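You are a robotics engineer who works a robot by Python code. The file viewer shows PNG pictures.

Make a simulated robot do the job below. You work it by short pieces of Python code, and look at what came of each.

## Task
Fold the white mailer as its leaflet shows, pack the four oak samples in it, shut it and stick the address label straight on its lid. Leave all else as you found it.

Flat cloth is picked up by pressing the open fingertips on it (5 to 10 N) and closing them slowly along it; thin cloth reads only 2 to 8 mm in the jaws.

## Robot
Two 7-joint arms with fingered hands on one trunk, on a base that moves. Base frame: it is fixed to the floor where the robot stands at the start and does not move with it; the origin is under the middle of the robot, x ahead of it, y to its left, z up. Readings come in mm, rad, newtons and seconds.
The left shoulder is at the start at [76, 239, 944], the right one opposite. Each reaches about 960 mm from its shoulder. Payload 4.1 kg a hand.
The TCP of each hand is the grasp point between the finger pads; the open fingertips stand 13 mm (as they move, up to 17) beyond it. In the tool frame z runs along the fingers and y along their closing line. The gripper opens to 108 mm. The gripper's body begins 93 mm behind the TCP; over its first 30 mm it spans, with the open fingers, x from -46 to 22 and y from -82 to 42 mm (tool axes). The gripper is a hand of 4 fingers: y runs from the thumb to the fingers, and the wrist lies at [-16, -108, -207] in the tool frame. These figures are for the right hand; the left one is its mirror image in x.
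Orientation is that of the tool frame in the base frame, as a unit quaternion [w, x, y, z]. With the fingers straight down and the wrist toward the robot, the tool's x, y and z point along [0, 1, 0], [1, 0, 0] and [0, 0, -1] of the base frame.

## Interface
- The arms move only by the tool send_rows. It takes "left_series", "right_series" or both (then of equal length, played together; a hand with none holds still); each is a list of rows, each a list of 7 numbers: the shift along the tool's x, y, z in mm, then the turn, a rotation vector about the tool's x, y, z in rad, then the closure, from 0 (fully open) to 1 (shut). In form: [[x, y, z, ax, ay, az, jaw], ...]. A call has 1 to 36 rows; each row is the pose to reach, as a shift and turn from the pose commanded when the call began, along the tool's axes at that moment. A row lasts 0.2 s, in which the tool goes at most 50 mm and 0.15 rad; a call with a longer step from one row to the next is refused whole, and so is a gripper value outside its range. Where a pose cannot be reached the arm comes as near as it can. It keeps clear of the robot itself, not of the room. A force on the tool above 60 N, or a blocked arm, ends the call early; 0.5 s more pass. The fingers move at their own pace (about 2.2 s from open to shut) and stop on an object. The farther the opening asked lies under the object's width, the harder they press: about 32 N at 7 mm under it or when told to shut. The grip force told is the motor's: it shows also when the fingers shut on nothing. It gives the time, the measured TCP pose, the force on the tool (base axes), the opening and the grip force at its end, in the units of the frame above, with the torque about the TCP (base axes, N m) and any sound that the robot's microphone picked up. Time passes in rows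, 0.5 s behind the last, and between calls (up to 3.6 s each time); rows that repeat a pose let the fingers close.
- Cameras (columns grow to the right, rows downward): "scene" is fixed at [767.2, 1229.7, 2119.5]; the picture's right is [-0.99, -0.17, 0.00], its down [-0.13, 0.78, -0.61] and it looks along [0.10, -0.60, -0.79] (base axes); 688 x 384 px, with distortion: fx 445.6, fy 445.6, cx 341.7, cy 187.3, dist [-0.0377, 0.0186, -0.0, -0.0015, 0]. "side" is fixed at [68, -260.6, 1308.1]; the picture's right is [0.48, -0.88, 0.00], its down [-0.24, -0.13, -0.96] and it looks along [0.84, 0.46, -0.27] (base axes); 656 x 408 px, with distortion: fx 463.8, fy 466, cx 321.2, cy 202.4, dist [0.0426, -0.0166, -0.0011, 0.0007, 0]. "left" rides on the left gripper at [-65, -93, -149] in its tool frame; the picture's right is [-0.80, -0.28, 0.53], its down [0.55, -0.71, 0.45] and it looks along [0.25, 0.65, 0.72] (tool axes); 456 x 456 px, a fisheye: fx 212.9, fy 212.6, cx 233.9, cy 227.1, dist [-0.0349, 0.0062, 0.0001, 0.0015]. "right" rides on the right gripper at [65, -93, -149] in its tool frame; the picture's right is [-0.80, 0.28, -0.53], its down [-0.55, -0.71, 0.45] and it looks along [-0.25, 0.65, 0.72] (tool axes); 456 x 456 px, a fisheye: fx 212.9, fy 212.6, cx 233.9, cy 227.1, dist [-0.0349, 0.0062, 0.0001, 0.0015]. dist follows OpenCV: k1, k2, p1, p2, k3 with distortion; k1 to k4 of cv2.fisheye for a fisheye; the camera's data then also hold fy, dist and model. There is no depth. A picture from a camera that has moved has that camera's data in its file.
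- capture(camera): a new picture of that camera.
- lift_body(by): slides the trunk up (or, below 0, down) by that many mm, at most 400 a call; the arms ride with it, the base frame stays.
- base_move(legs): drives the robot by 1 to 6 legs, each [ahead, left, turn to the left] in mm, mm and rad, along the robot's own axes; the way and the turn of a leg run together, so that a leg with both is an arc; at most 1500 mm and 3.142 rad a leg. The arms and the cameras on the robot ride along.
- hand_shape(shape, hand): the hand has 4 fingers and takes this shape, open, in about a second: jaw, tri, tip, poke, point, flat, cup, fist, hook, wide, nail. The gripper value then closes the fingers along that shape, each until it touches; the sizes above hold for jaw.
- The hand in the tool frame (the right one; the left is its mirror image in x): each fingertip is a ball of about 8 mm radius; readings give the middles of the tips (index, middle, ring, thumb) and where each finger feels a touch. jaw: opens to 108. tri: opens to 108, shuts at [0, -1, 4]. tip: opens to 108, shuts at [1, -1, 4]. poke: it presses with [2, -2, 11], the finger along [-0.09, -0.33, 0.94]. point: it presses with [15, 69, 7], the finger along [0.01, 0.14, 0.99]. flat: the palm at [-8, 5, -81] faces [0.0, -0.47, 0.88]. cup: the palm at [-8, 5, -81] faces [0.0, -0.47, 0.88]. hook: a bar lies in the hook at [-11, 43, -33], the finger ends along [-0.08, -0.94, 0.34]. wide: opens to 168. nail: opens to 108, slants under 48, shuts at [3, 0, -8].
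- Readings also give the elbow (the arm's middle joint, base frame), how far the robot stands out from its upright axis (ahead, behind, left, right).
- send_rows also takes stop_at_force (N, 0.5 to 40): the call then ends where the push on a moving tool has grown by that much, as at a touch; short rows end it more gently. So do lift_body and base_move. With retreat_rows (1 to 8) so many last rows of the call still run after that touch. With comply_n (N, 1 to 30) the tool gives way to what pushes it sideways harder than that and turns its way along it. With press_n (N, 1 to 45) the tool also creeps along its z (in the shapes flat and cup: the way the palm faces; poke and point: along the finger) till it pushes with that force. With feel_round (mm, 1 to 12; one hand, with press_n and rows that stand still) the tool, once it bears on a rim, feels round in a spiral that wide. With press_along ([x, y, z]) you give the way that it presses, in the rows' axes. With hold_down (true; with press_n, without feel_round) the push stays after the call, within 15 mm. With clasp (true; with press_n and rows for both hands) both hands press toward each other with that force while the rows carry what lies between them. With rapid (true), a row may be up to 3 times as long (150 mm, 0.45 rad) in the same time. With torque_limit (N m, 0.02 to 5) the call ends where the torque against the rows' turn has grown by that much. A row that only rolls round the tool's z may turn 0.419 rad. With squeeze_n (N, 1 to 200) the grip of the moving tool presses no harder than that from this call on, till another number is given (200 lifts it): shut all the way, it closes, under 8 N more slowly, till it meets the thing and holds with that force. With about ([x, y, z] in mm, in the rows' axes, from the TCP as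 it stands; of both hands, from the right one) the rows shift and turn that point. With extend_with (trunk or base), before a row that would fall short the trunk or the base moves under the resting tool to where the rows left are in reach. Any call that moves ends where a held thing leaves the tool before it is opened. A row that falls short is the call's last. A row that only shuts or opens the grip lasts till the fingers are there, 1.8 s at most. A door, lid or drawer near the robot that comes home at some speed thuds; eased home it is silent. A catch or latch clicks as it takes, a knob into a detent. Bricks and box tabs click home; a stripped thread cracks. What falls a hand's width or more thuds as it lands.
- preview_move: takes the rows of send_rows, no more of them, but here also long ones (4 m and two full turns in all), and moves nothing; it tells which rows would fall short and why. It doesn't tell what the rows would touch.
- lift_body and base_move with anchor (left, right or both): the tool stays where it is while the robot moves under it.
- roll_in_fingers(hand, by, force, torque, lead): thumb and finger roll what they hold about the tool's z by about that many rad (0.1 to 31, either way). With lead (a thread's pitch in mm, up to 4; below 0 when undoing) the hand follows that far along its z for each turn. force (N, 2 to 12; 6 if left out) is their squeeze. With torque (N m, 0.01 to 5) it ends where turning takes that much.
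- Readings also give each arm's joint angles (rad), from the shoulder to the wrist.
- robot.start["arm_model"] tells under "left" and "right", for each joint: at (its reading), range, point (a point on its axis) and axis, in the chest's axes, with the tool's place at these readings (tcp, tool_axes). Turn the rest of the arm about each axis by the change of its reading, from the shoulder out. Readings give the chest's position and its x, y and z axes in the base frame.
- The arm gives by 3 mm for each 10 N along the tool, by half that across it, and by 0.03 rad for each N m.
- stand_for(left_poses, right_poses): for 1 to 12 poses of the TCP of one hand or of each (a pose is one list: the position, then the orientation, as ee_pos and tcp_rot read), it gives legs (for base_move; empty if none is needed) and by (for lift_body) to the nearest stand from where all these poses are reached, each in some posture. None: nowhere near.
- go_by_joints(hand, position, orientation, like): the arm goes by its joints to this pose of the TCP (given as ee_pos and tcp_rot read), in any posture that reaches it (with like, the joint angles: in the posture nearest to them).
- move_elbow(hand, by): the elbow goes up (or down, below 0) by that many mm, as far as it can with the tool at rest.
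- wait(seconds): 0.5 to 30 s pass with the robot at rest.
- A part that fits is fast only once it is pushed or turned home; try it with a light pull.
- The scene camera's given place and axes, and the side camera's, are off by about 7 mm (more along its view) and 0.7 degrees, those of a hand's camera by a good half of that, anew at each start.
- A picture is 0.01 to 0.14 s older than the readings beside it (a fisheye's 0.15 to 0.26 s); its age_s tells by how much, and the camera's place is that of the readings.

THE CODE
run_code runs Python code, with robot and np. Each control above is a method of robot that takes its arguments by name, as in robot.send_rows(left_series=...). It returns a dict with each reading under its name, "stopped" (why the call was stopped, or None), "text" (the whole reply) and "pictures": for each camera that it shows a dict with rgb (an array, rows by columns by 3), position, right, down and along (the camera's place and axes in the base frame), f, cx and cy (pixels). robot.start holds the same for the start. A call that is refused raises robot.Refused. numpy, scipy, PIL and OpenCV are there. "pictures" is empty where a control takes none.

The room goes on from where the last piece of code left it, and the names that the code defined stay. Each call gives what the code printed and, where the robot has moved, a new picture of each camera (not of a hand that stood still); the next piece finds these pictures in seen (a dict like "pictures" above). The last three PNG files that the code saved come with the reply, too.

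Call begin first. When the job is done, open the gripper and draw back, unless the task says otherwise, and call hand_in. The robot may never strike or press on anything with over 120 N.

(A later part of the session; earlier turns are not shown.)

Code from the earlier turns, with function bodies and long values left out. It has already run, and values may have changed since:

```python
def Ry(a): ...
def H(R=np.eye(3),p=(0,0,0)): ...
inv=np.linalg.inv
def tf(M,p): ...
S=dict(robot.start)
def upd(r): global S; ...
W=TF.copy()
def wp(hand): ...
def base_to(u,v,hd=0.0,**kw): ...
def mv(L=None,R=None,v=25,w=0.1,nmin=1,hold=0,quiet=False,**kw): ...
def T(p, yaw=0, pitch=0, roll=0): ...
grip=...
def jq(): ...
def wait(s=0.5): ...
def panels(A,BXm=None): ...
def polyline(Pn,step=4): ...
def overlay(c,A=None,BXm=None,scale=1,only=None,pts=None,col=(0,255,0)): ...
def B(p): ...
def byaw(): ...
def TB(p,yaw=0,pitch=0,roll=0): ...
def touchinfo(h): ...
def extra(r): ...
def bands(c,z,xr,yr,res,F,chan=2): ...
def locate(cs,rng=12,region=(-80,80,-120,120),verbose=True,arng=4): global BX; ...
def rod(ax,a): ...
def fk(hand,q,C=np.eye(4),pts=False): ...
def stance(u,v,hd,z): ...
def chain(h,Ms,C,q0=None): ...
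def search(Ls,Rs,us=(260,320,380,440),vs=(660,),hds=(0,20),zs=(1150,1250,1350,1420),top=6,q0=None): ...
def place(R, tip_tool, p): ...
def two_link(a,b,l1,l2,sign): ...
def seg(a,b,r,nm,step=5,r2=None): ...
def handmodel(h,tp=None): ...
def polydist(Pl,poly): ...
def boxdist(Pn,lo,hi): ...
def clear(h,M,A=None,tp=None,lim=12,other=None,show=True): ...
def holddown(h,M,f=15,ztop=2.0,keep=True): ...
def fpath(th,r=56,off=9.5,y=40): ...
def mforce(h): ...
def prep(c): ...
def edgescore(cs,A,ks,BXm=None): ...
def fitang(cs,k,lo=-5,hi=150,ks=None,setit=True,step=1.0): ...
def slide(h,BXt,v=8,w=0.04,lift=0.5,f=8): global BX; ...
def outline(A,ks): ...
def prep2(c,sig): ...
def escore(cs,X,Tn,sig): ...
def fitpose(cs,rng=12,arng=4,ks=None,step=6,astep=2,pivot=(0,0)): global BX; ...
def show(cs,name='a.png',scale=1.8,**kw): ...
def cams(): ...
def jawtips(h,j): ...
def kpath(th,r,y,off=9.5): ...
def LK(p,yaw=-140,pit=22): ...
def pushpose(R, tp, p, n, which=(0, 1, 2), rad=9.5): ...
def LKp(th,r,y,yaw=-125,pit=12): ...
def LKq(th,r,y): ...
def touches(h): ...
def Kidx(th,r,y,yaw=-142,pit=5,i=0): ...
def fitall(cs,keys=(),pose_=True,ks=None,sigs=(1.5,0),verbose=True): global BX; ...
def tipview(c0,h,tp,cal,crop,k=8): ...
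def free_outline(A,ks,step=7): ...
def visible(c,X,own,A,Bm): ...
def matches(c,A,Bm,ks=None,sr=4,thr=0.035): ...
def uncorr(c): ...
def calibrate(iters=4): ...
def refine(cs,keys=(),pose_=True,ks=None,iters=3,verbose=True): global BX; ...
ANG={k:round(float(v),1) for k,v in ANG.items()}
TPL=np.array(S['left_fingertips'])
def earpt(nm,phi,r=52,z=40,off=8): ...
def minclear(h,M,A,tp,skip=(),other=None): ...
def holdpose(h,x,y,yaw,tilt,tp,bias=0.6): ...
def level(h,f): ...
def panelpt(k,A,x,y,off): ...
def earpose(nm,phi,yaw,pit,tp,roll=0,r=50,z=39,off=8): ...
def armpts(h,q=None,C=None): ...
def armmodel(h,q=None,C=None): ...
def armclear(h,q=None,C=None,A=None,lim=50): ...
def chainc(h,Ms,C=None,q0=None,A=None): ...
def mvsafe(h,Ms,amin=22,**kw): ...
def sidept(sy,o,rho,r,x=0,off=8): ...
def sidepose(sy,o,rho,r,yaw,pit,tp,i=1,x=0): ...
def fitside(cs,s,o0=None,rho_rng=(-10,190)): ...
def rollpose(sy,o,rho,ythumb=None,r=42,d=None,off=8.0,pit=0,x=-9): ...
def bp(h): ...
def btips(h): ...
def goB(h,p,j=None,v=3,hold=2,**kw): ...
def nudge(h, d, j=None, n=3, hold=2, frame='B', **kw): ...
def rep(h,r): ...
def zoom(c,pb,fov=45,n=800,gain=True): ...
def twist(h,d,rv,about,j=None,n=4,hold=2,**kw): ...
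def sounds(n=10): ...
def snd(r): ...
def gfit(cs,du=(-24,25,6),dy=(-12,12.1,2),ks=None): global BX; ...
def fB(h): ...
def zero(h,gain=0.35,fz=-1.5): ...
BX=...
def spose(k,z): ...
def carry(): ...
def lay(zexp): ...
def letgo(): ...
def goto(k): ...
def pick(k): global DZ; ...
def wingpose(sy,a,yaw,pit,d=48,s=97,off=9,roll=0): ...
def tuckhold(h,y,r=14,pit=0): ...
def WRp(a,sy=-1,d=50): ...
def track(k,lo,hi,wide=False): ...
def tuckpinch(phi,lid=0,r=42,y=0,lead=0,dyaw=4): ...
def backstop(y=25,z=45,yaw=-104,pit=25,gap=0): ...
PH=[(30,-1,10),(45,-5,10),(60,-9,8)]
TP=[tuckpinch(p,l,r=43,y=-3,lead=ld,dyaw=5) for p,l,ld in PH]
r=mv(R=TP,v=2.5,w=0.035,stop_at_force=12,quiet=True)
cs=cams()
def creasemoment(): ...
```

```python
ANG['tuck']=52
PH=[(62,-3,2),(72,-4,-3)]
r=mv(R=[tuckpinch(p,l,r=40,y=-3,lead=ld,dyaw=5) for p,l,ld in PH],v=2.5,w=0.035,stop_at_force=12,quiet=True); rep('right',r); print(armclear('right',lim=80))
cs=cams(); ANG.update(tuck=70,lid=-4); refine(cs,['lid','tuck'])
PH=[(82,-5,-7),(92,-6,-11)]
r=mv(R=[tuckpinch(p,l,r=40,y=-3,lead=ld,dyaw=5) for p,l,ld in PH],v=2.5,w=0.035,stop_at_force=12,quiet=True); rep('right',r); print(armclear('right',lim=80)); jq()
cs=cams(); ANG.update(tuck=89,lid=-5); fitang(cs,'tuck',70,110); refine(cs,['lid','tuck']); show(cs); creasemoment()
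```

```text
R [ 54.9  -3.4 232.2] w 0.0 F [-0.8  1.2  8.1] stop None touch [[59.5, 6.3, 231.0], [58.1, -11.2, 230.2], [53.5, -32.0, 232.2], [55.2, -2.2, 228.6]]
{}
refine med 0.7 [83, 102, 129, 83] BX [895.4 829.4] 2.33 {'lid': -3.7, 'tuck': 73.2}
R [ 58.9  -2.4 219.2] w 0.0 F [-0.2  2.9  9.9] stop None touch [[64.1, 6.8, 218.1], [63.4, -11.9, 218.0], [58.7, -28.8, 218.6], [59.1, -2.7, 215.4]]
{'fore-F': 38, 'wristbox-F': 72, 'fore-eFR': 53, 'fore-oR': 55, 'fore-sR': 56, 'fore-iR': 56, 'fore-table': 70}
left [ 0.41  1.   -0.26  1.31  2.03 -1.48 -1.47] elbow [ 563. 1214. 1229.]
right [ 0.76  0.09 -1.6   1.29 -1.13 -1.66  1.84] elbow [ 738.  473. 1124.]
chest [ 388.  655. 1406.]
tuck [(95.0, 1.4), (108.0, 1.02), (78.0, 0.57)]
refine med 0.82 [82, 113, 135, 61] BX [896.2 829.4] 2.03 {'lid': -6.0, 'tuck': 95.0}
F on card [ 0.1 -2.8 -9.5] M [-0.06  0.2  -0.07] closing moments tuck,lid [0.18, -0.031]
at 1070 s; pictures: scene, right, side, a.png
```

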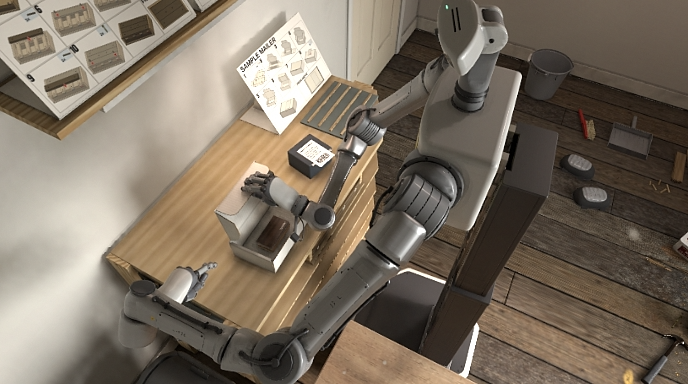

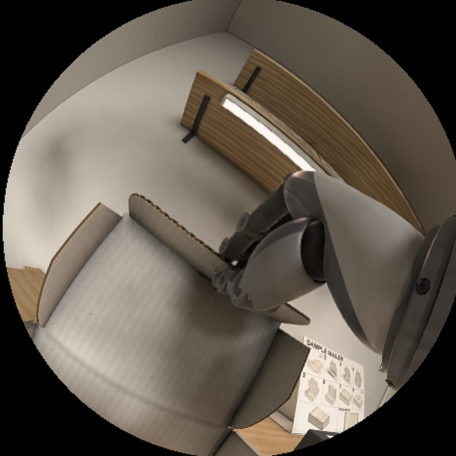

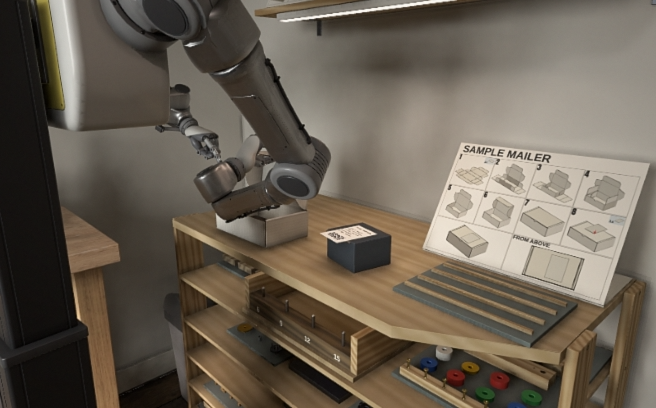

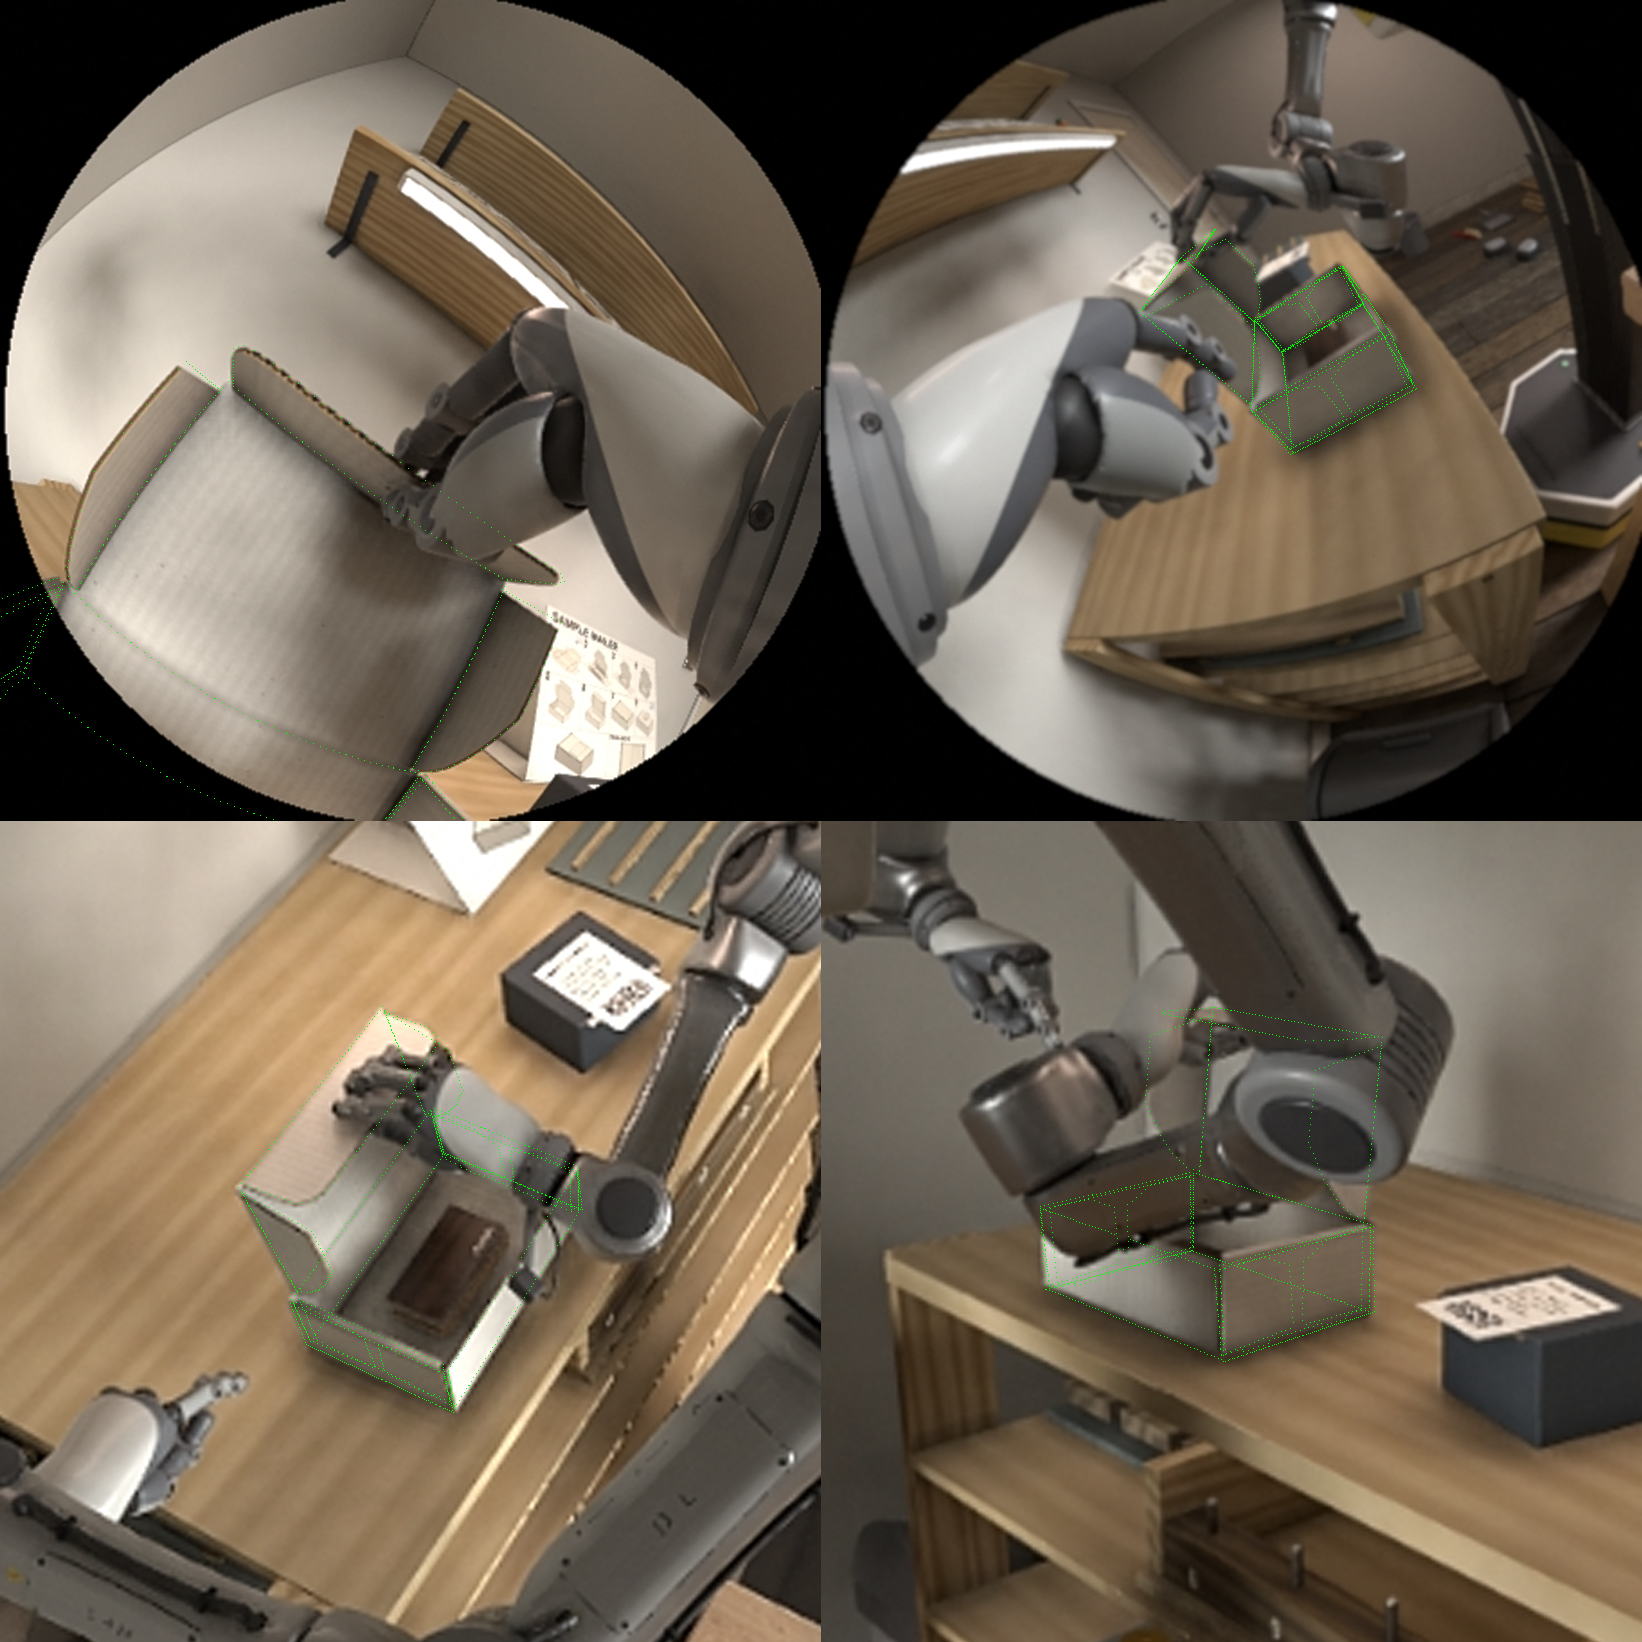

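```python
PH=[(82,-4,-7),(70,-2,-3),(58,-1,0)]
r=mv(R=[tuckpinch(p,l,r=40,y=-3,lead=ld,dyaw=5) for p,l,ld in PH],v=3.5,w=0.05,quiet=True); rep('right',r)
r=grip('right',0.65,2); wait(0.8)
M=wp('right'); ok=mvsafe('right',[M@H(p=(0,0,-50)),TB([-10,-10,300],0,25)],v=10); jq()
cs=cams(); ANG.update(tuck=58,lid=-1); fitang(cs,'tuck',35,85); refine(cs,['lid','tuck','wL','wR','F','K']); show(cs)
```

```text
R [ 54.1  -3.1 237.3] w 0.0 F [-0.3  0.3  2.6] stop None touch [[58.2, 5.4, 234.6], [56.3, -13.4, 235.7], [52.4, -29.3, 237.4], [52.7, -2.2, 232.8]]
R p [ 885.5  820.6 1161.8] y [0.91 0.03 0.42] z [ 0.42  0.02 -0.91] F [-0.3 -0.5 -0.3] w 36.8 g 0.0 jaw
  arm {} []
left [ 0.41  1.   -0.26  1.31  2.03 -1.48 -1.47] elbow [ 559. 1217. 1230.]
right [ 0.72 -0.04 -1.19  1.93 -0.45 -1.96  1.23] elbow [ 725.  518. 1123.]
chest [ 388.  655. 1406.]
tuck [(62.0, 1.3), (55.0, 1.11), (35.0, 0.63), (74.0, 0.56)]
refine med 0.68 [166, 100, 171, 75] BX [891.7 828.4] 1.3 {'lid': -2.5, 'tuck': 64.7, 'wL': 87.5, 'wR': 92.3, 'F': 85.9, 'K': 86.9}
at 1078 s; pictures: scene, right, side, a.png
```

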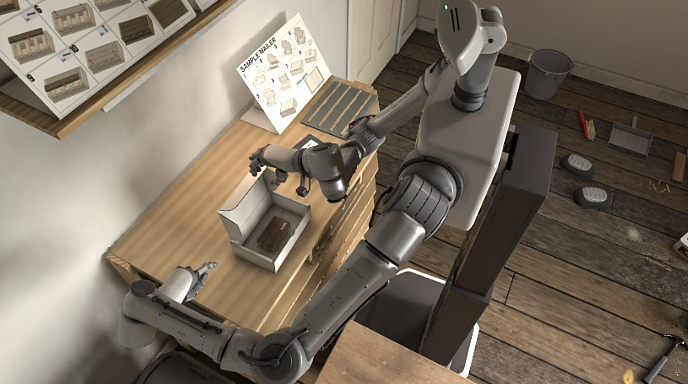

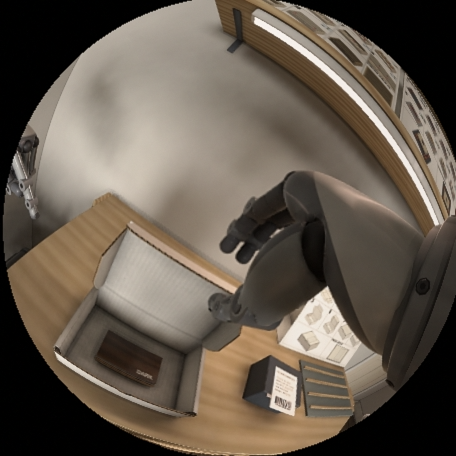

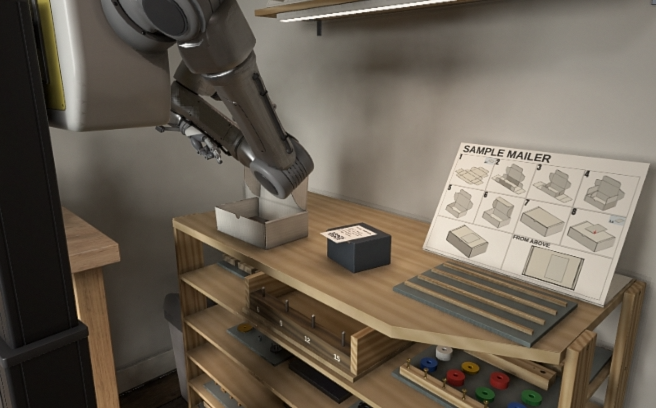

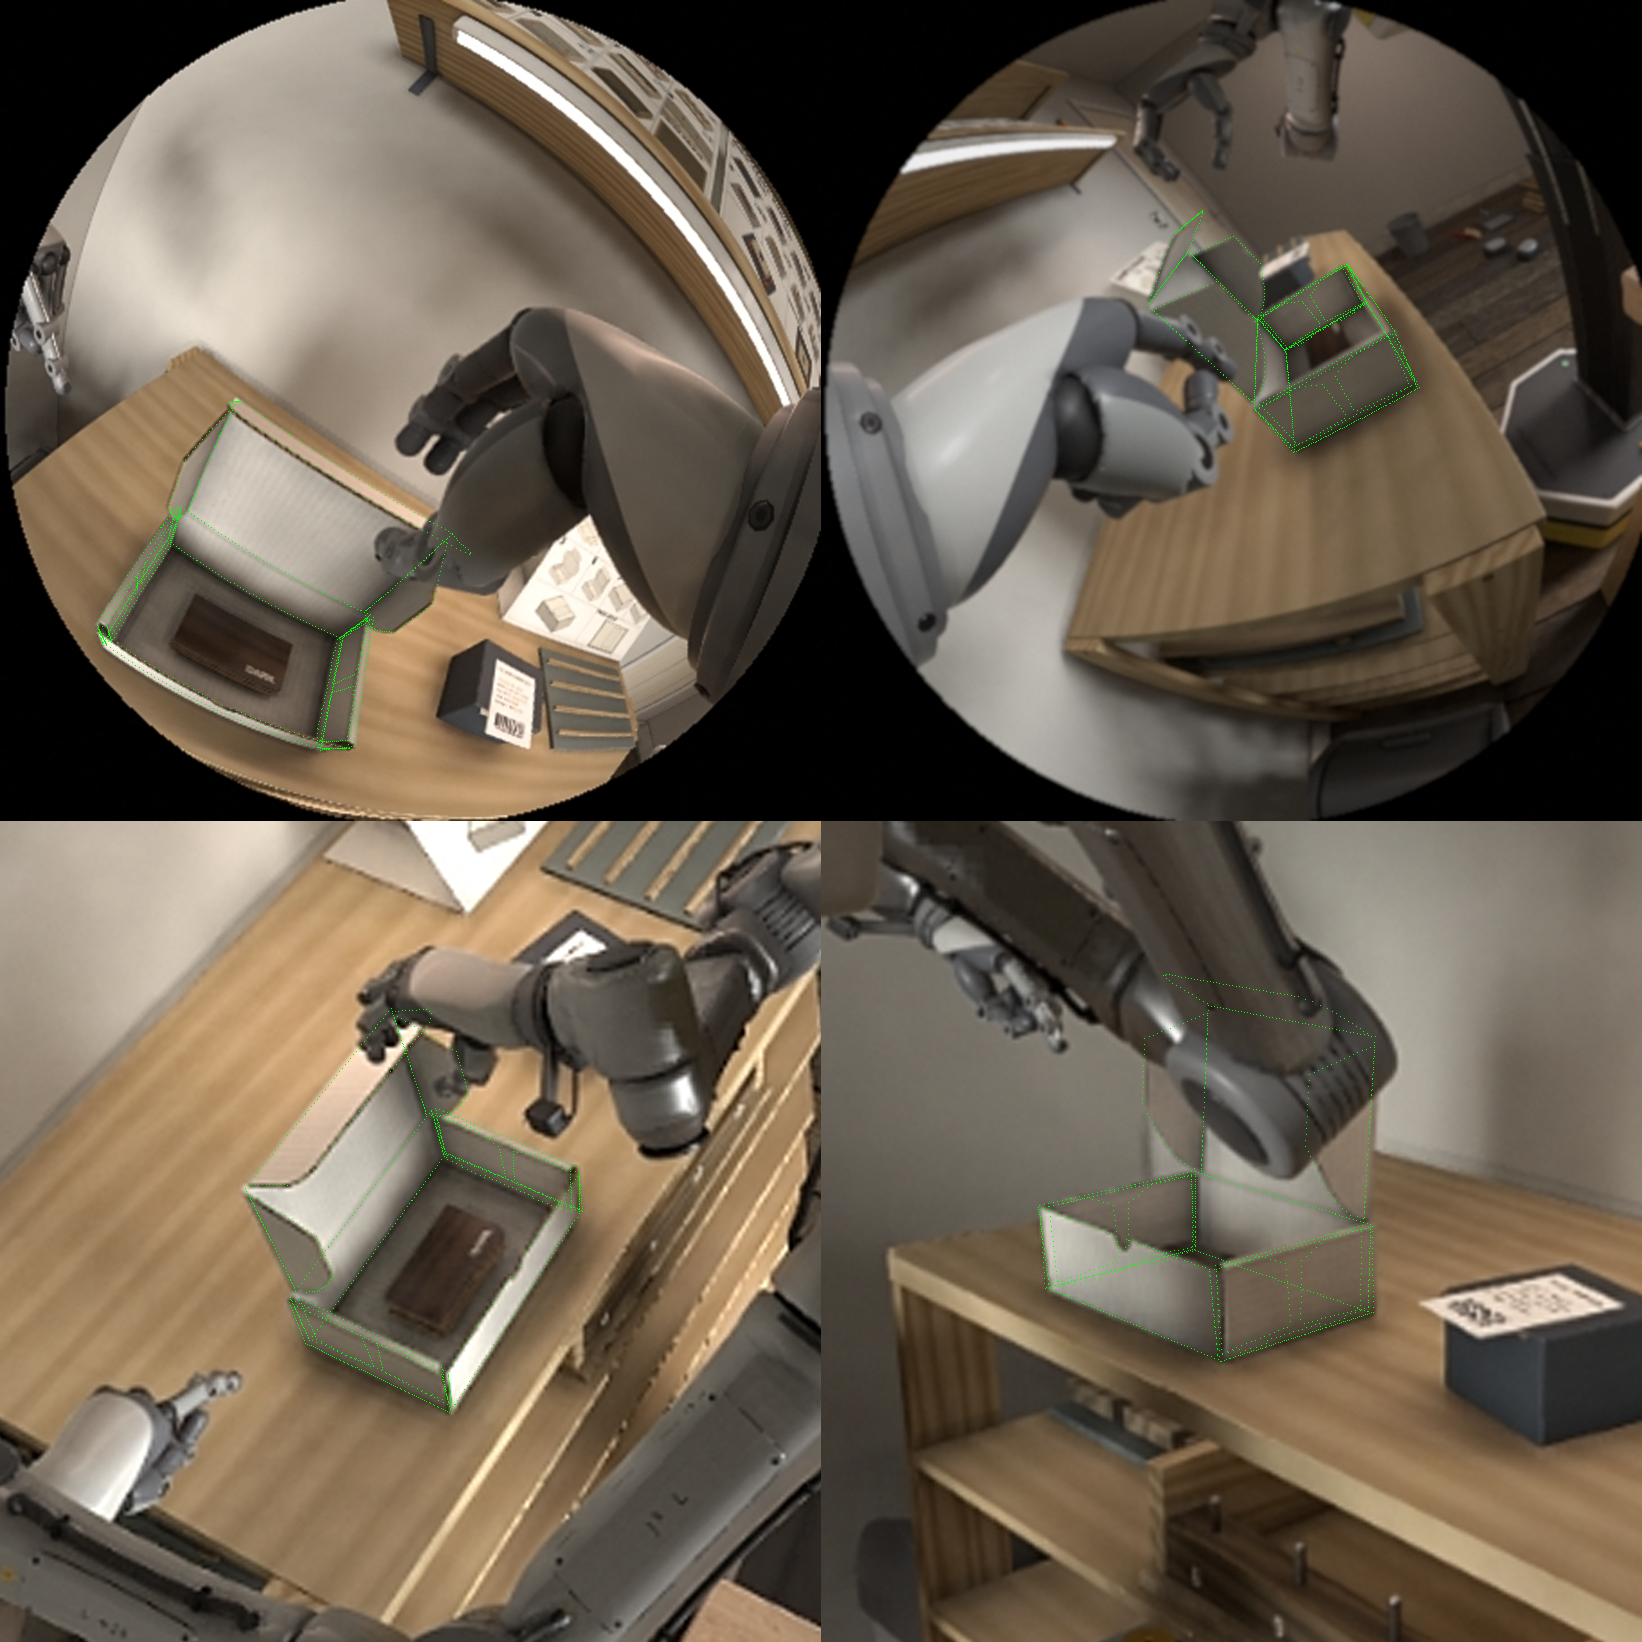

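```python
ANG.update(F=86,K=87,lid=-2,tuck=64,wL=87.5,wR=92)
JC=0.6
def closepose(th,phi,pit,r=36,y=38,j=None,K=None,off=9.0):
    j=JC if j is None else j; K=ANG['K'] if K is None else K
    A={'K':K,'lid':180-K-th,'tuck':phi}; tp=jawtips('right',j)
    return BX@place(T([0,0,0],0,pit)[:3,:3],tp[3],panelpt('tuck',A,r,y,off)),A
CS=[(95,64,-12),(85,72,-10),(72,78,-5),(60,80,0),(48,80,8),(40,86,15),(34,94,20),(29,98,23),(23,98,29)]
for s in CS:
    M,A=closepose(*s); o=clear('right',M,{**ANG,**A},jawtips('right',JC),lim=14,show=False,other=(backstop(y=45,yaw=-98,pit=22),TPL)); print(s,(inv(BX)@M)[:3,3].round(0),o, 'tip',panelpt('tuck',A,66.5,0,1).round(1))
Rs_=[closepose(*s)[0] for s in CS[::2]]+[TB([-40,0,90],0,10)]
Mb=backstop(y=45,yaw=-98,pit=22)
res=search([H(p=(5,100,30))@Mb,Mb],Rs_,us=(386,425),vs=(655,),hds=(0,8,18),zs=(1300,1400),top=8)
```

```text
(95, 64, -12) [ 94.  40. 238.] {'thumb-tuck': -0.0} tip [ 33.3   0.  250.6]
(85, 72, -10) [ 62.  40. 230.] {'thumb-tuck': 0.0} tip [  0.    0.  231.4]
(72, 78, -5) [ 26.  40. 215.] {'idx-lid': 11.8, 'mid-lid': 12.2, 'thumb-tuck': 0.0, 'idx-tuck': 13.7, 'mid-tuck': 13.6} tip [-33.7   0.  203. ]
(60, 80, 0) [ -1.  40. 196.] {'ring-lid': 11.9, 'idx-lid': 7.8, 'mid-lid': 8.3, 'thumb-tuck': 0.0} tip [-57.9   0.  174.8]
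(48, 80, 8) [-25.  40. 175.] {'ring-lid': 9.8, 'idx-lid': 5.5, 'mid-lid': 6.1, 'thumb-tuck': -0.0} tip [-76.4   0.  144.5]
(40, 86, 15) [-36.  40. 156.] {'ring-lid': 7.9, 'idx-lid': 3.4, 'mid-lid': 4.1, 'thumb-tuck': 0.0} tip [-80.4   0.  117.2]
(34, 94, 20) [-41.  40. 139.] {'ring-lid': 6.1, 'idx-lid': 1.5, 'mid-lid': 2.2, 'thumb-tuck': 0.0} tip [-76.7   0.   95.2]
(29, 98, 23) [-44.  40. 126.] {'ring-lid': 4.5, 'idx-lid': -0.1, 'mid-lid': 0.6, 'thumb-tuck': -0.0} tip [-74.    0.   79.8]
(23, 98, 29) [-49.  40. 113.] {'ring-lid': 4.5, 'idx-lid': -0.1, 'mid-lid': 0.6, 'thumb-tuck': 0.0} tip [-74.   0.  64.]
(425, 655, 8, 1400, array([0.22, 0.19]), array([1166., 1030.]))
(425, 655, 0, 1400, array([0.37, 0.15]), array([1157., 1038.]))
(386, 655, 0, 1300, array([0.34, 0.14]), array([1101.,  962.]))
(425, 655, 8, 1300, array([ 0.37, -0.02]), array([1098., 1231.]))
(425, 655, 18, 1300, array([ 0.28, -0.04]), array([1112., 1237.]))
(386, 655, 18, 1300, array([-0.53, -0.03]), array([1191., 1217.]))
(425, 655, 0, 1300, array([ 0.4 , -0.53]), array([1092., 1222.]))
(425, 655, 18, 1400, array([-0.88,  0.13]), array([1203., 1024.]))
at 1078 s; pictures: none, as the robot has not moved
```

```python
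def closepose(th,phi,pit,r=36,y=38,j=None,K=None,off=9.0,yaw=0,roll=0):
    j=JC if j is None else j; K=ANG['K'] if K is None else K
    A={'K':K,'lid':180-K-th,'tuck':phi}; tp=jawtips('right',j)
    R=Ry(-np.radians(pit))@T([0,0,0],yaw,0,roll)[:3,:3]
    return BX@place(R,tp[3],panelpt('tuck',A,r,y,off)),A
print(T([0,0,0],0,0,15)[:3,:3].round(2))
C=stance(420,655,2,1380)
chainc('left',[H(p=(5,100,30))@Mb,Mb],C)
for yaw,roll in ((0,0),(15,0),(0,12),(0,-12),(12,12),(12,-12)):
    print(yaw,roll); chainc('right',[closepose(*s,yaw=yaw,roll=roll)[0] for s in (CS[0],CS[3],CS[6],CS[8])],C)
```

```text
[[ 0.    1.    0.  ]
 [ 0.97  0.    0.26]
 [ 0.26  0.   -0.97]]
[ 0.67  0.76 -0.46  0.86  1.95 -1.65 -1.8 ] 0.36 0.0 [ 730. 1129. 1186.] {}
[ 0.57  0.67 -0.49  1.11  1.89 -1.46 -1.64] 0.54 0.0 [ 711. 1109. 1147.] {}
0 0
[ 1.62  0.18 -1.57  1.6   1.14 -1.36  1.86] 0.58 0.0 [ 897.  518. 1398.] {}
[ 1.56  0.09 -1.7   1.89  0.83 -1.58  2.25] 0.43 0.0 [ 889.  539. 1361.] {}
[ 0.34 -0.22 -1.3   1.6  -0.73 -1.68  1.27] 0.18 0.0 [ 619.  542. 1035.] {}
[ 0.15 -0.23 -1.28  1.49 -1.04 -1.45  1.33] 0.17 0.0 [ 557.  537. 1019.] {}
15 0
[ 1.53  0.22 -1.5   1.63  1.04 -1.28  1.6 ] 0.62 0.0 [ 900.  494. 1369.] {}
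[ 1.46  0.14 -1.66  1.91  0.68 -1.5   1.97] 0.51 0.0 [ 892.  512. 1332.] {}
[ 0.42 -0.14 -1.35  1.69 -0.58 -1.61  1.13] 0.26 0.0 [ 652.  518. 1039.] {}
[ 0.21 -0.16 -1.32  1.57 -0.92 -1.38  1.12] 0.24 0.0 [ 581.  515. 1016.] {}
0 12
[ 1.43  0.26 -1.43  1.71  0.92 -1.36  1.92] 0.64 0.0 [ 901.  468. 1337.] {}
[ 1.25  0.17 -1.55  1.96  0.5  -1.65  2.14] 0.36 0.0 [ 877.  479. 1257.] {}
[ 0.24 -0.15 -1.26  1.72 -0.73 -1.47  1.32] 0.26 0.0 [ 595.  510. 1018.] {}
[ 0.15 -0.11 -1.3   1.61 -0.97 -1.31  1.44] 0.29 0.0 [ 563.  495. 1009.] {}
0 -12
[ 1.74  0.06 -1.67  1.46  1.31 -1.41  1.73] 0.46 0.0 [ 878.  572. 1427.] {}
[ 1.76 -0.02 -1.79  1.77  1.11 -1.53  2.2 ] 0.38 0.0 [ 866.  600. 1419.] {}
[ 1.58 -0.23 -1.96  1.74  0.8  -1.87  2.46] 0.14 0.0 [ 834.  640. 1329.] {}
[ 0.54 -0.24 -1.55  1.39 -0.64 -1.91  1.5 ] 0.1 0.0 [ 671.  559. 1062.] {}
12 12
[ 1.37  0.28 -1.38  1.71  0.91 -1.26  1.68] 0.68 0.0 [ 898.  454. 1318.] {}
[ 1.2   0.2  -1.51  1.96  0.46 -1.51  1.92] 0.5 0.0 [ 875.  460. 1246.] {}
[ 0.36 -0.07 -1.3   1.79 -0.56 -1.45  1.22] 0.34 0.0 [ 638.  486. 1026.] {}
[ 0.22 -0.06 -1.32  1.68 -0.83 -1.26  1.27] 0.34 0.0 [ 590.  477. 1010.] {}
12 -12
[ 1.68  0.11 -1.62  1.53  1.18 -1.35  1.58] 0.51 0.0 [ 887.  549. 1412.] {}
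[ 1.69  0.02 -1.77  1.82  0.94 -1.51  2.03] 0.42 0.0 [ 876.  578. 1398.] {}
[ 1.46 -0.17 -1.95  1.77  0.55 -1.88  2.18] 0.12 0.0 [ 842.  612. 1294.] {}
[ 0.19 -0.28 -1.31  1.39 -1.05 -1.51  1.1 ] 0.12 0.0 [ 570.  557. 1028.] {}
at 1078 s; pictures: none, as the robot has not moved
```

```python
r=upd(robot.move_elbow(hand='right',by=150))
ok=mvsafe('right',[(TB([0,20,320],8,5,10),JC)],v=20)
base_to(420,655,np.radians(2)); jq()
cs=cams(); refine(cs,['lid','tuck'])
Mb=backstop(y=45,yaw=-98,pit=22,gap=5)
way=[H(p=(10,150,45))@Mb,H(p=(8,80,15))@Mb,Mb]
for M in way: clear('left',M,None,TPL,lim=20)
chainc('left',way)
```

```text
R p [ 892.3  847.7 1182.3] y [0.99 0.15 0.08] z [ 0.05  0.18 -0.98] F [ 0.5 -0.2 -0.2] w 41.8 g 0.0 jaw
  arm {} []
base uv [421.1 656.6] 0.042 None
left [ 0.41  1.01 -0.26  1.32  2.03 -1.48 -1.47] elbow [ 623. 1206. 1231.]
right [ 0.85 -0.   -0.97  2.    0.1  -1.95  1.31] elbow [ 795.  499. 1161.]
chest [ 427.  657. 1405.]
refine med 0.54 [166, 94, 174, 124] BX [893.2 828.3] 2.02 {'lid': -2.6, 'tuck': 65.4}
l {}
l {'idx-K': 18.2, 'idx-eKL': 18.2, 'idx-oL': 17.6}
l {'thumb-K': 15.5, 'idx-K': 5.0, 'thumb-eKL': 19.4, 'palm-lid': 12.3, 'thumb-lid': 17.7, 'idx-lid': 6.5, 'palm-wL': 12.3, 'idx-wL': 10.9}
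[ 0.93  0.62 -0.21  0.18  1.54 -1.83 -2.17] 0.14 11.3 [ 808. 1072. 1262.] {}
[ 0.97  0.49 -0.04  0.06  1.34 -1.74 -2.22] 0.03 0.0 [ 825. 1032. 1257.] {}
[ 1.45  2.13  0.65  0.05  2.19 -1.59 -2.98] 0.02 1402.9 [ 379. 1225. 1568.] {}
at 1082 s; pictures: scene, right, left, side
```

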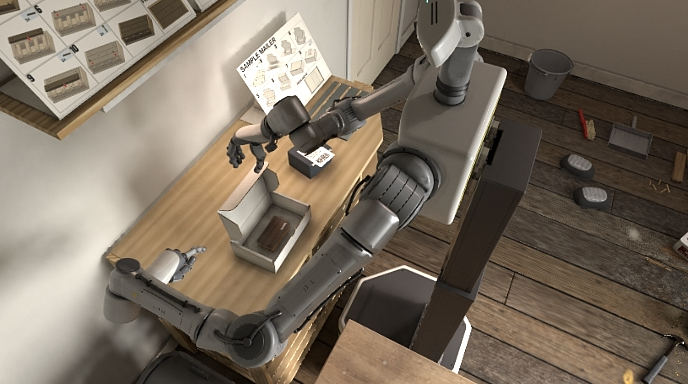

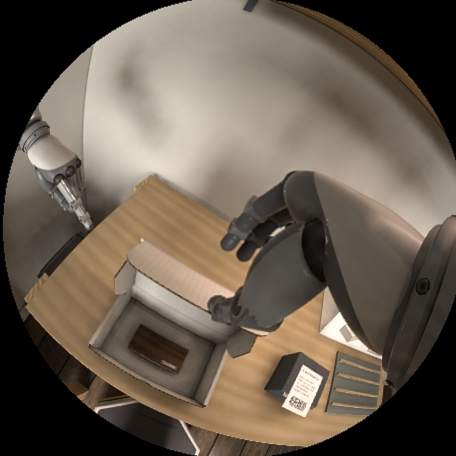

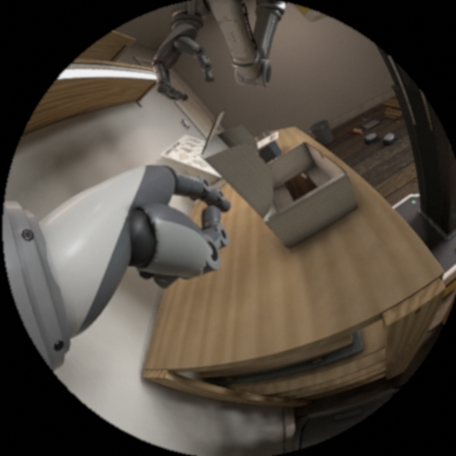

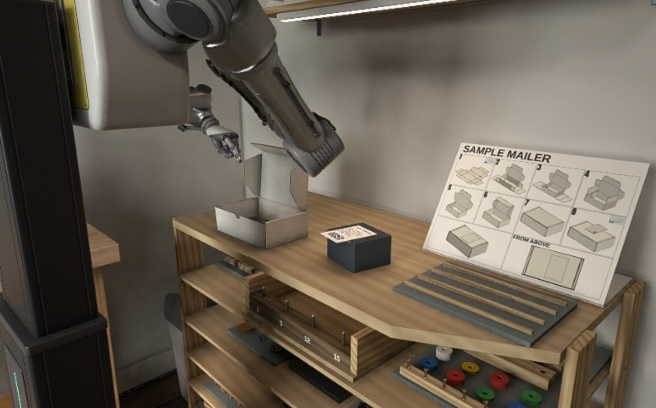

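```python
C=stance(421,657,2.4,1350)
way=[H(p=(0,130,45))@backstop(y=45,yaw=-82,pit=22,gap=22),H(p=(0,65,10))@backstop(y=45,yaw=-92,pit=22,gap=18),Mb]
for M in way: clear('left',M,None,TPL,lim=20)
chainc('left',way,C)
CS=[(95,64,0),(85,72,0),(72,78,2),(60,80,5),(48,80,10),(40,86,15),(34,94,20),(29,98,23),(23,98,29)]
chainc('right',[wp('right')]+[closepose(*s,yaw=8,roll=10)[0] for s in CS],C)
```

```text
l {}
l {'idx-K': 19.7, 'idx-eKL': 19.7}
l {'thumb-K': 15.5, 'idx-K': 5.0, 'thumb-eKL': 19.4, 'palm-lid': 12.3, 'thumb-lid': 17.7, 'idx-lid': 6.5, 'palm-wL': 12.3, 'idx-wL': 10.9}
[ 0.47  0.86 -0.25  1.19  1.93 -1.47 -1.49] 0.54 0.0 [ 659. 1176. 1145.] {}
[ 0.56  0.75 -0.38  1.11  1.9  -1.5  -1.59] 0.5 0.0 [ 698. 1140. 1133.] {}
[ 0.57  0.7  -0.47  1.19  1.89 -1.47 -1.56] 0.54 0.0 [ 707. 1121. 1122.] {}
[ 1.66  0.44 -1.51  2.15  0.83 -1.51  2.14] 0.36 0.0 [ 908.  434. 1417.] {}
[ 1.48  0.3  -1.48  1.83  0.75 -1.37  1.88] 0.64 0.0 [ 907.  464. 1329.] {}
[ 1.45  0.28 -1.49  1.91  0.72 -1.43  1.95] 0.58 0.0 [ 905.  466. 1318.] {}
[ 1.42  0.25 -1.54  1.99  0.62 -1.51  2.03] 0.49 0.0 [ 901.  473. 1299.] {}
[ 1.35  0.2  -1.58  2.03  0.5  -1.61  2.07] 0.4 0.0 [ 893.  482. 1267.] {}
[ 1.14  0.13 -1.57  2.02  0.25 -1.76  1.95] 0.25 0.0 [ 861.  486. 1188.] {}
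[ 0.5  -0.09 -1.28  1.88 -0.4  -1.69  1.26] 0.31 0.0 [ 686.  508. 1020.] {}
[ 0.31 -0.14 -1.25  1.82 -0.63 -1.53  1.14] 0.26 0.0 [620. 513. 995.] {}
[ 0.26 -0.12 -1.27  1.78 -0.71 -1.45  1.16] 0.28 0.0 [605. 506. 989.] {}
[ 0.2  -0.1  -1.3   1.72 -0.87 -1.35  1.22] 0.3 0.0 [584. 496. 981.] {}
at 1082 s; pictures: none, as the robot has not moved
```

```python
r=upd(robot.lift_body(by=-50,anchor='both')); jq()
r=mv(L=way[0],v=15,stop_at_force=4,quiet=True); rep('left',r); print(armclear('left'))
r=mv(L=way[1:],v=6,stop_at_force=3,quiet=True); rep('left',r); print(armclear('left'),btips('left')[0])
r=mv(R=[H(p=(0,0,30))@closepose(*CS[0],yaw=8,roll=10)[0]],v=12,quiet=True); rep('right',r); jq()
cs=cams(); refine(cs,['lid','tuck']); show(cs); print(S['right_fingertips'],jawtips('right',JC))
```

```text
left [ 0.41  1.07 -0.22  1.4   2.07 -1.48 -1.37] elbow [ 617. 1223. 1200.]
right [ 1.02  0.05 -0.96  2.05  0.29 -2.02  1.43] elbow [ 835.  495. 1164.]
chest [ 424.  656. 1356.]
L [119.3 236.9  61.9] w 103.7 F [-0.3  0.1  0.1] stop None touch []
{}
L [113.4 104.3  20.7] w 103.7 F [ 0.2 -0.7  0.8] stop None touch []
{} [90.3 44.4 46.9]
R [ 94.4  43.2 275. ] w 41.9 F [ 0.3  0.2 -0.8] stop None touch []
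left [ 0.57  0.69 -0.44  1.19  1.87 -1.48 -1.56] elbow [ 699. 1112. 1122.]
right [ 1.18  0.13 -1.09  1.79  0.52 -1.69  1.52] elbow [ 865.  482. 1218.]
chest [ 426.  657. 1356.]
refine med 0.58 [158, 47, 175, 135] BX [893.8 829.3] 2.38 {'lid': -2.9, 'tuck': 65.5}
[[8.1, 29.1, 5.2], [-9.9, 29.3, 4.1], [-27.8, 28.7, -0.1], [-1.7, -28.8, 2.7]] [[  8.5  29.3   5.4]
 [-10.3  29.1   4. ]
 [-26.6  30.8  -0.2]
 [ -1.8 -30.5   3.2]]
at 1096 s; pictures: scene, right, left, side, a.png
```

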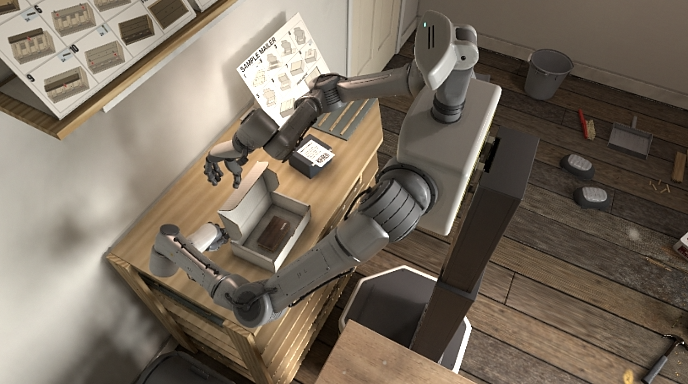

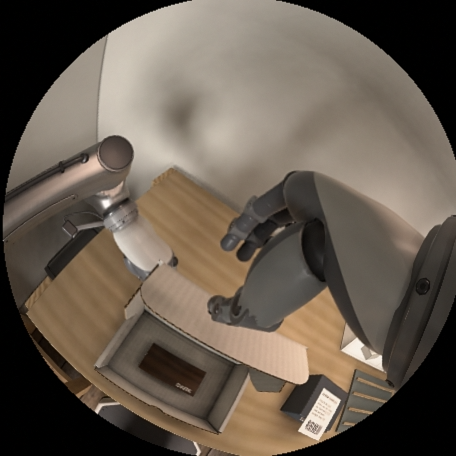

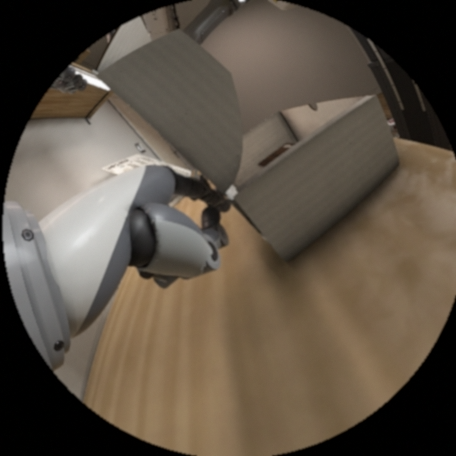

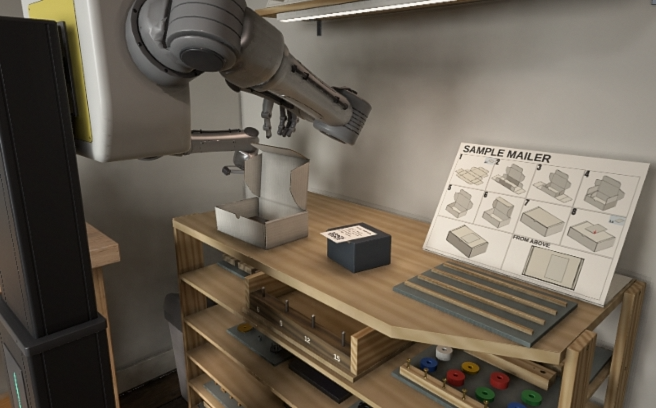

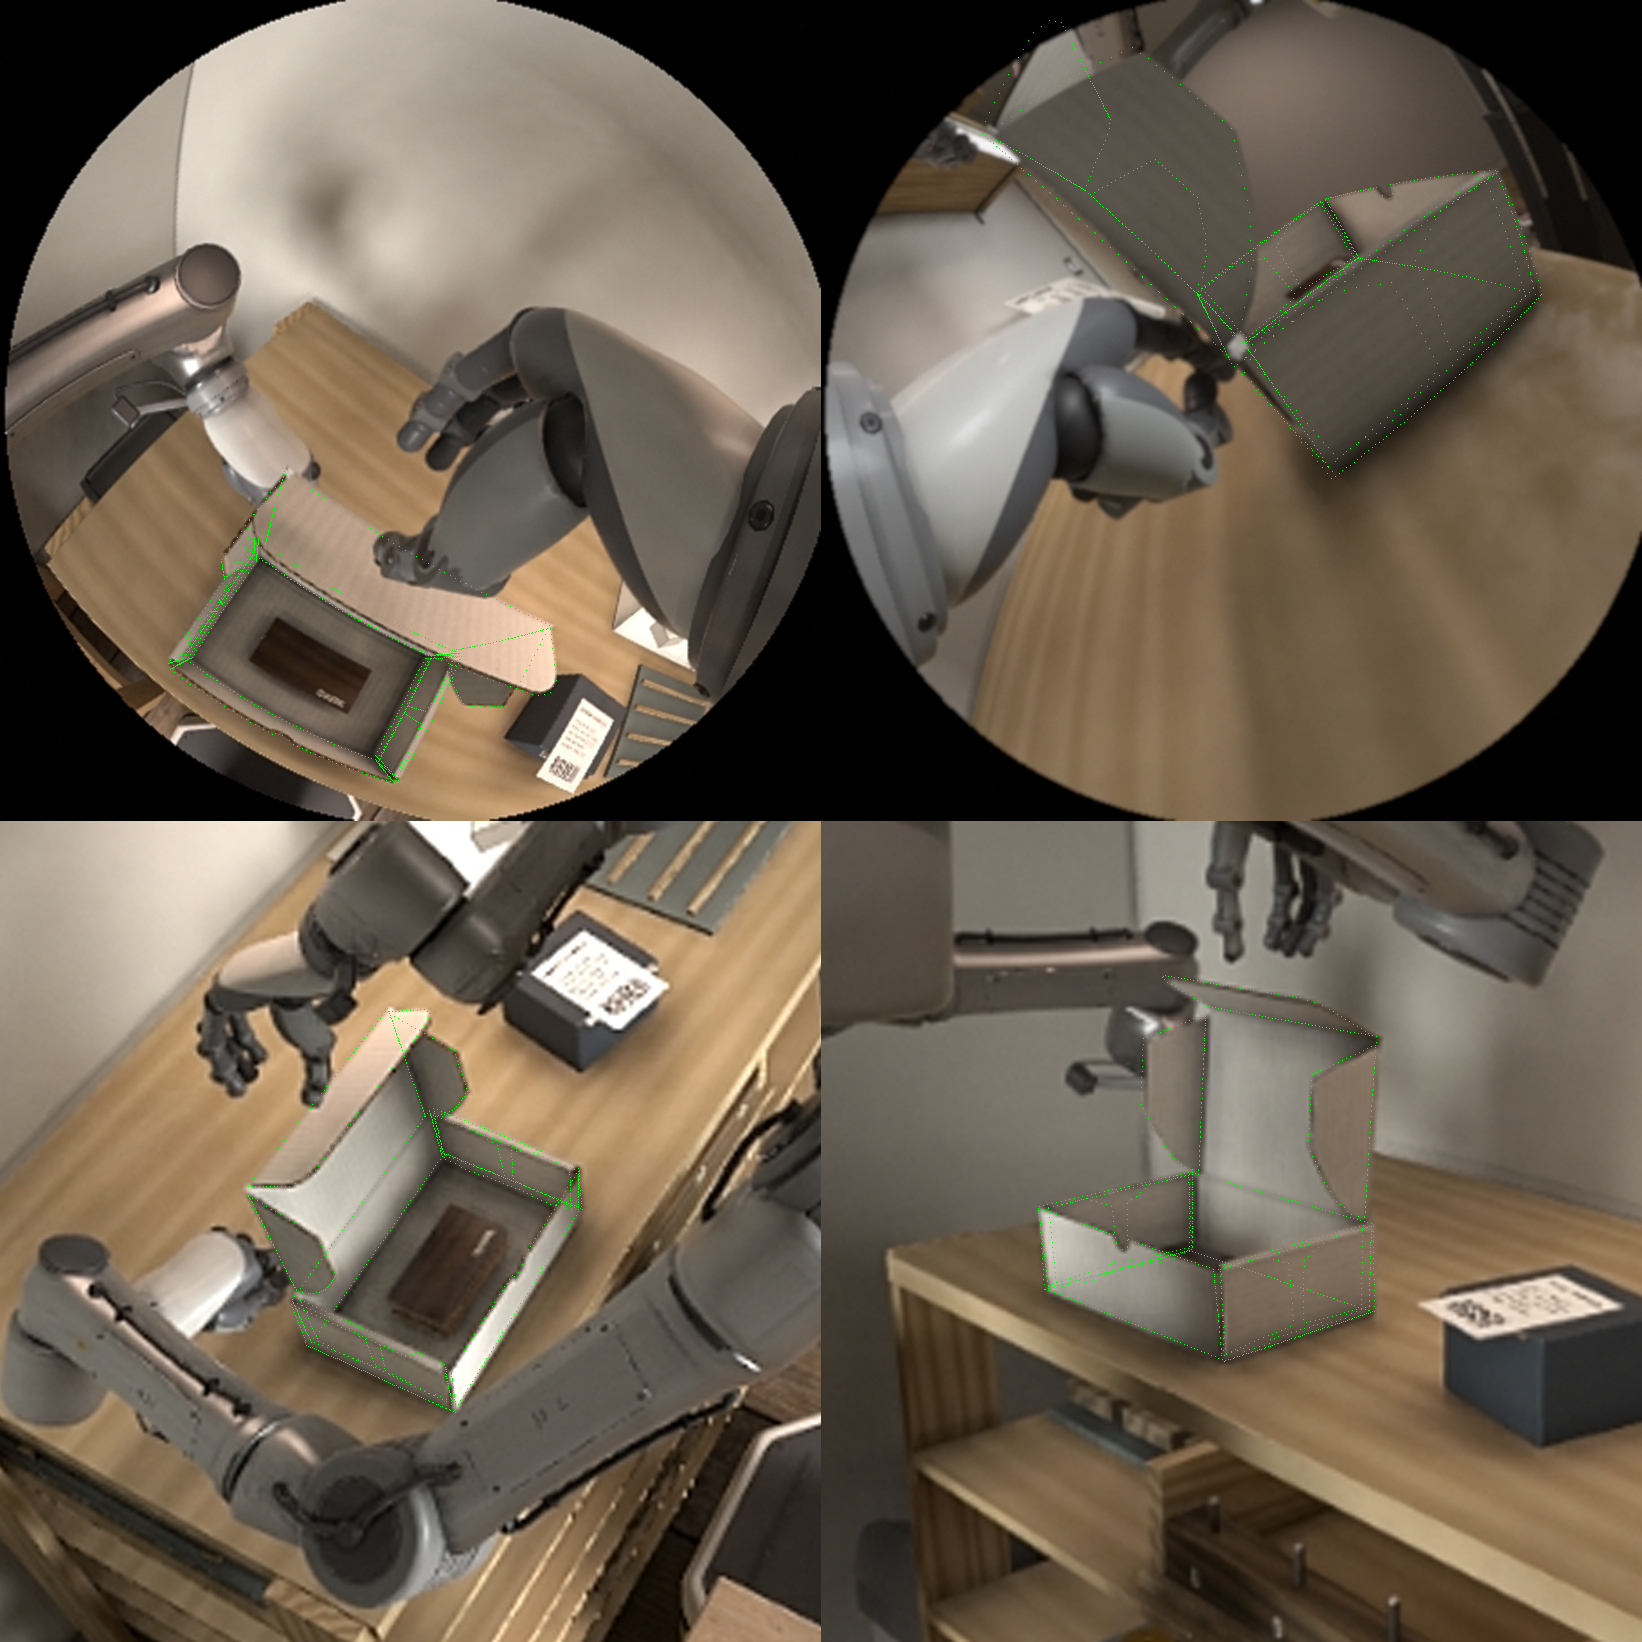

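```python
r=nudge('left',[-3.5,0,0],n=3,hold=1)
def CP(th,phi,pit,**kw): return closepose(th,phi,pit,yaw=8,roll=10,**kw)[0]
def lidfit(th,phi,extra=()):
    ANG.update(lid=180-ANG['K']-th,tuck=phi); cs=cams()
    X=[]
    for l in np.arange(-9,9.1,1.5):
        for t in np.arange(-15,15.1,3):
            A={**ANG,'lid':ANG['lid']+l,'tuck':ANG['tuck']+t}; P,Tn=outline(A,['lid','tuck','wL','wR']); M=W@BX
            X.append((escore(cs,tf(M,P),tf(M,Tn),1.0),A['lid'],A['tuck']))
    X.sort(reverse=True); ANG.update(lid=float(X[0][1]),tuck=float(X[0][2])); refine(cs,['lid','tuck',*extra])
    print('  theta',round(180-ANG['K']-ANG['lid'],1),'tip',panelpt('tuck',{},66.5,0,1).round(1),'Ftop',panelpt('F',{},70,0,-1).round(1))
    M,_=panels(ANG,np.eye(4))['tuck']; print('  thumb in tuck frame',tf(inv(M),btips('right')[3]).round(1)); M,_=panels(ANG,np.eye(4))['lid']; print('  fingers in lid frame',tf(inv(M),btips('right')[:3]).round(1).tolist())
    return cs
r=mv(R=[H(p=(0,0,6))@CP(95.5,65,0),CP(95.5,67,0),CP(90,72,0),CP(82,76,0),CP(72,79,2)],v=4,stop_at_force=6,quiet=True); rep('right',r)
cs=lidfit(72,79)
r=mv(R=[CP(66,80,3.5),CP(60,80,5)],v=3,stop_at_force=6,quiet=True); rep('right',r)
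cs=lidfit(60,80); show(cs); jq()
```

```text
L [109.6 103.6  20.1] w 103.7 F [ 0.5  0.1 -0.3] stop None touch []
R [ 23.6  43.2 219.3] w 43.0 F [ 0.2 -0.8  1.1] stop None touch [None, None, None, [-5.6, 32.1, 205.6]]
refine med 0.58 [102, 29, 141, 123] BX [894.2 828.3] 1.88 {'lid': 22.9, 'tuck': 76.6}
  theta 70.1 tip [-38.2   0.  200.8] Ftop [-77.9   0.   71. ]
  thumb in tuck frame [ 32.3  38.8 -11.9]
  fingers in lid frame [[145.4, 57.5, -24.0], [142.6, 39.8, -26.1], [142.9, 21.5, -28.6]]
R [ -3.   43.2 199. ] w 41.8 F [-0.5  0.6  4.9] stop None touch [None, None, None, [-32.1, 31.8, 183.8]]
refine med 0.41 [91, 28, 121, 127] BX [891.7 828.1] 1.73 {'lid': 34.2, 'tuck': 82.1}
  theta 58.8 tip [-59.1   0.  169.7] Ftop [-77.9   0.   71. ]
  thumb in tuck frame [ 29.   37.9 -10.8]
  fingers in lid frame [[134.0, 56.4, -22.6], [130.8, 38.7, -24.2], [130.7, 20.4, -26.4]]
left [ 0.56  0.69 -0.44  1.2   1.87 -1.48 -1.55] elbow [ 696. 1119. 1119.]
right [ 1.11  0.14 -1.4   1.98  0.33 -1.72  1.81] elbow [ 850.  474. 1183.]
chest [ 424.  655. 1355.]
at 1106 s; pictures: scene, right, left, side, a.png
```

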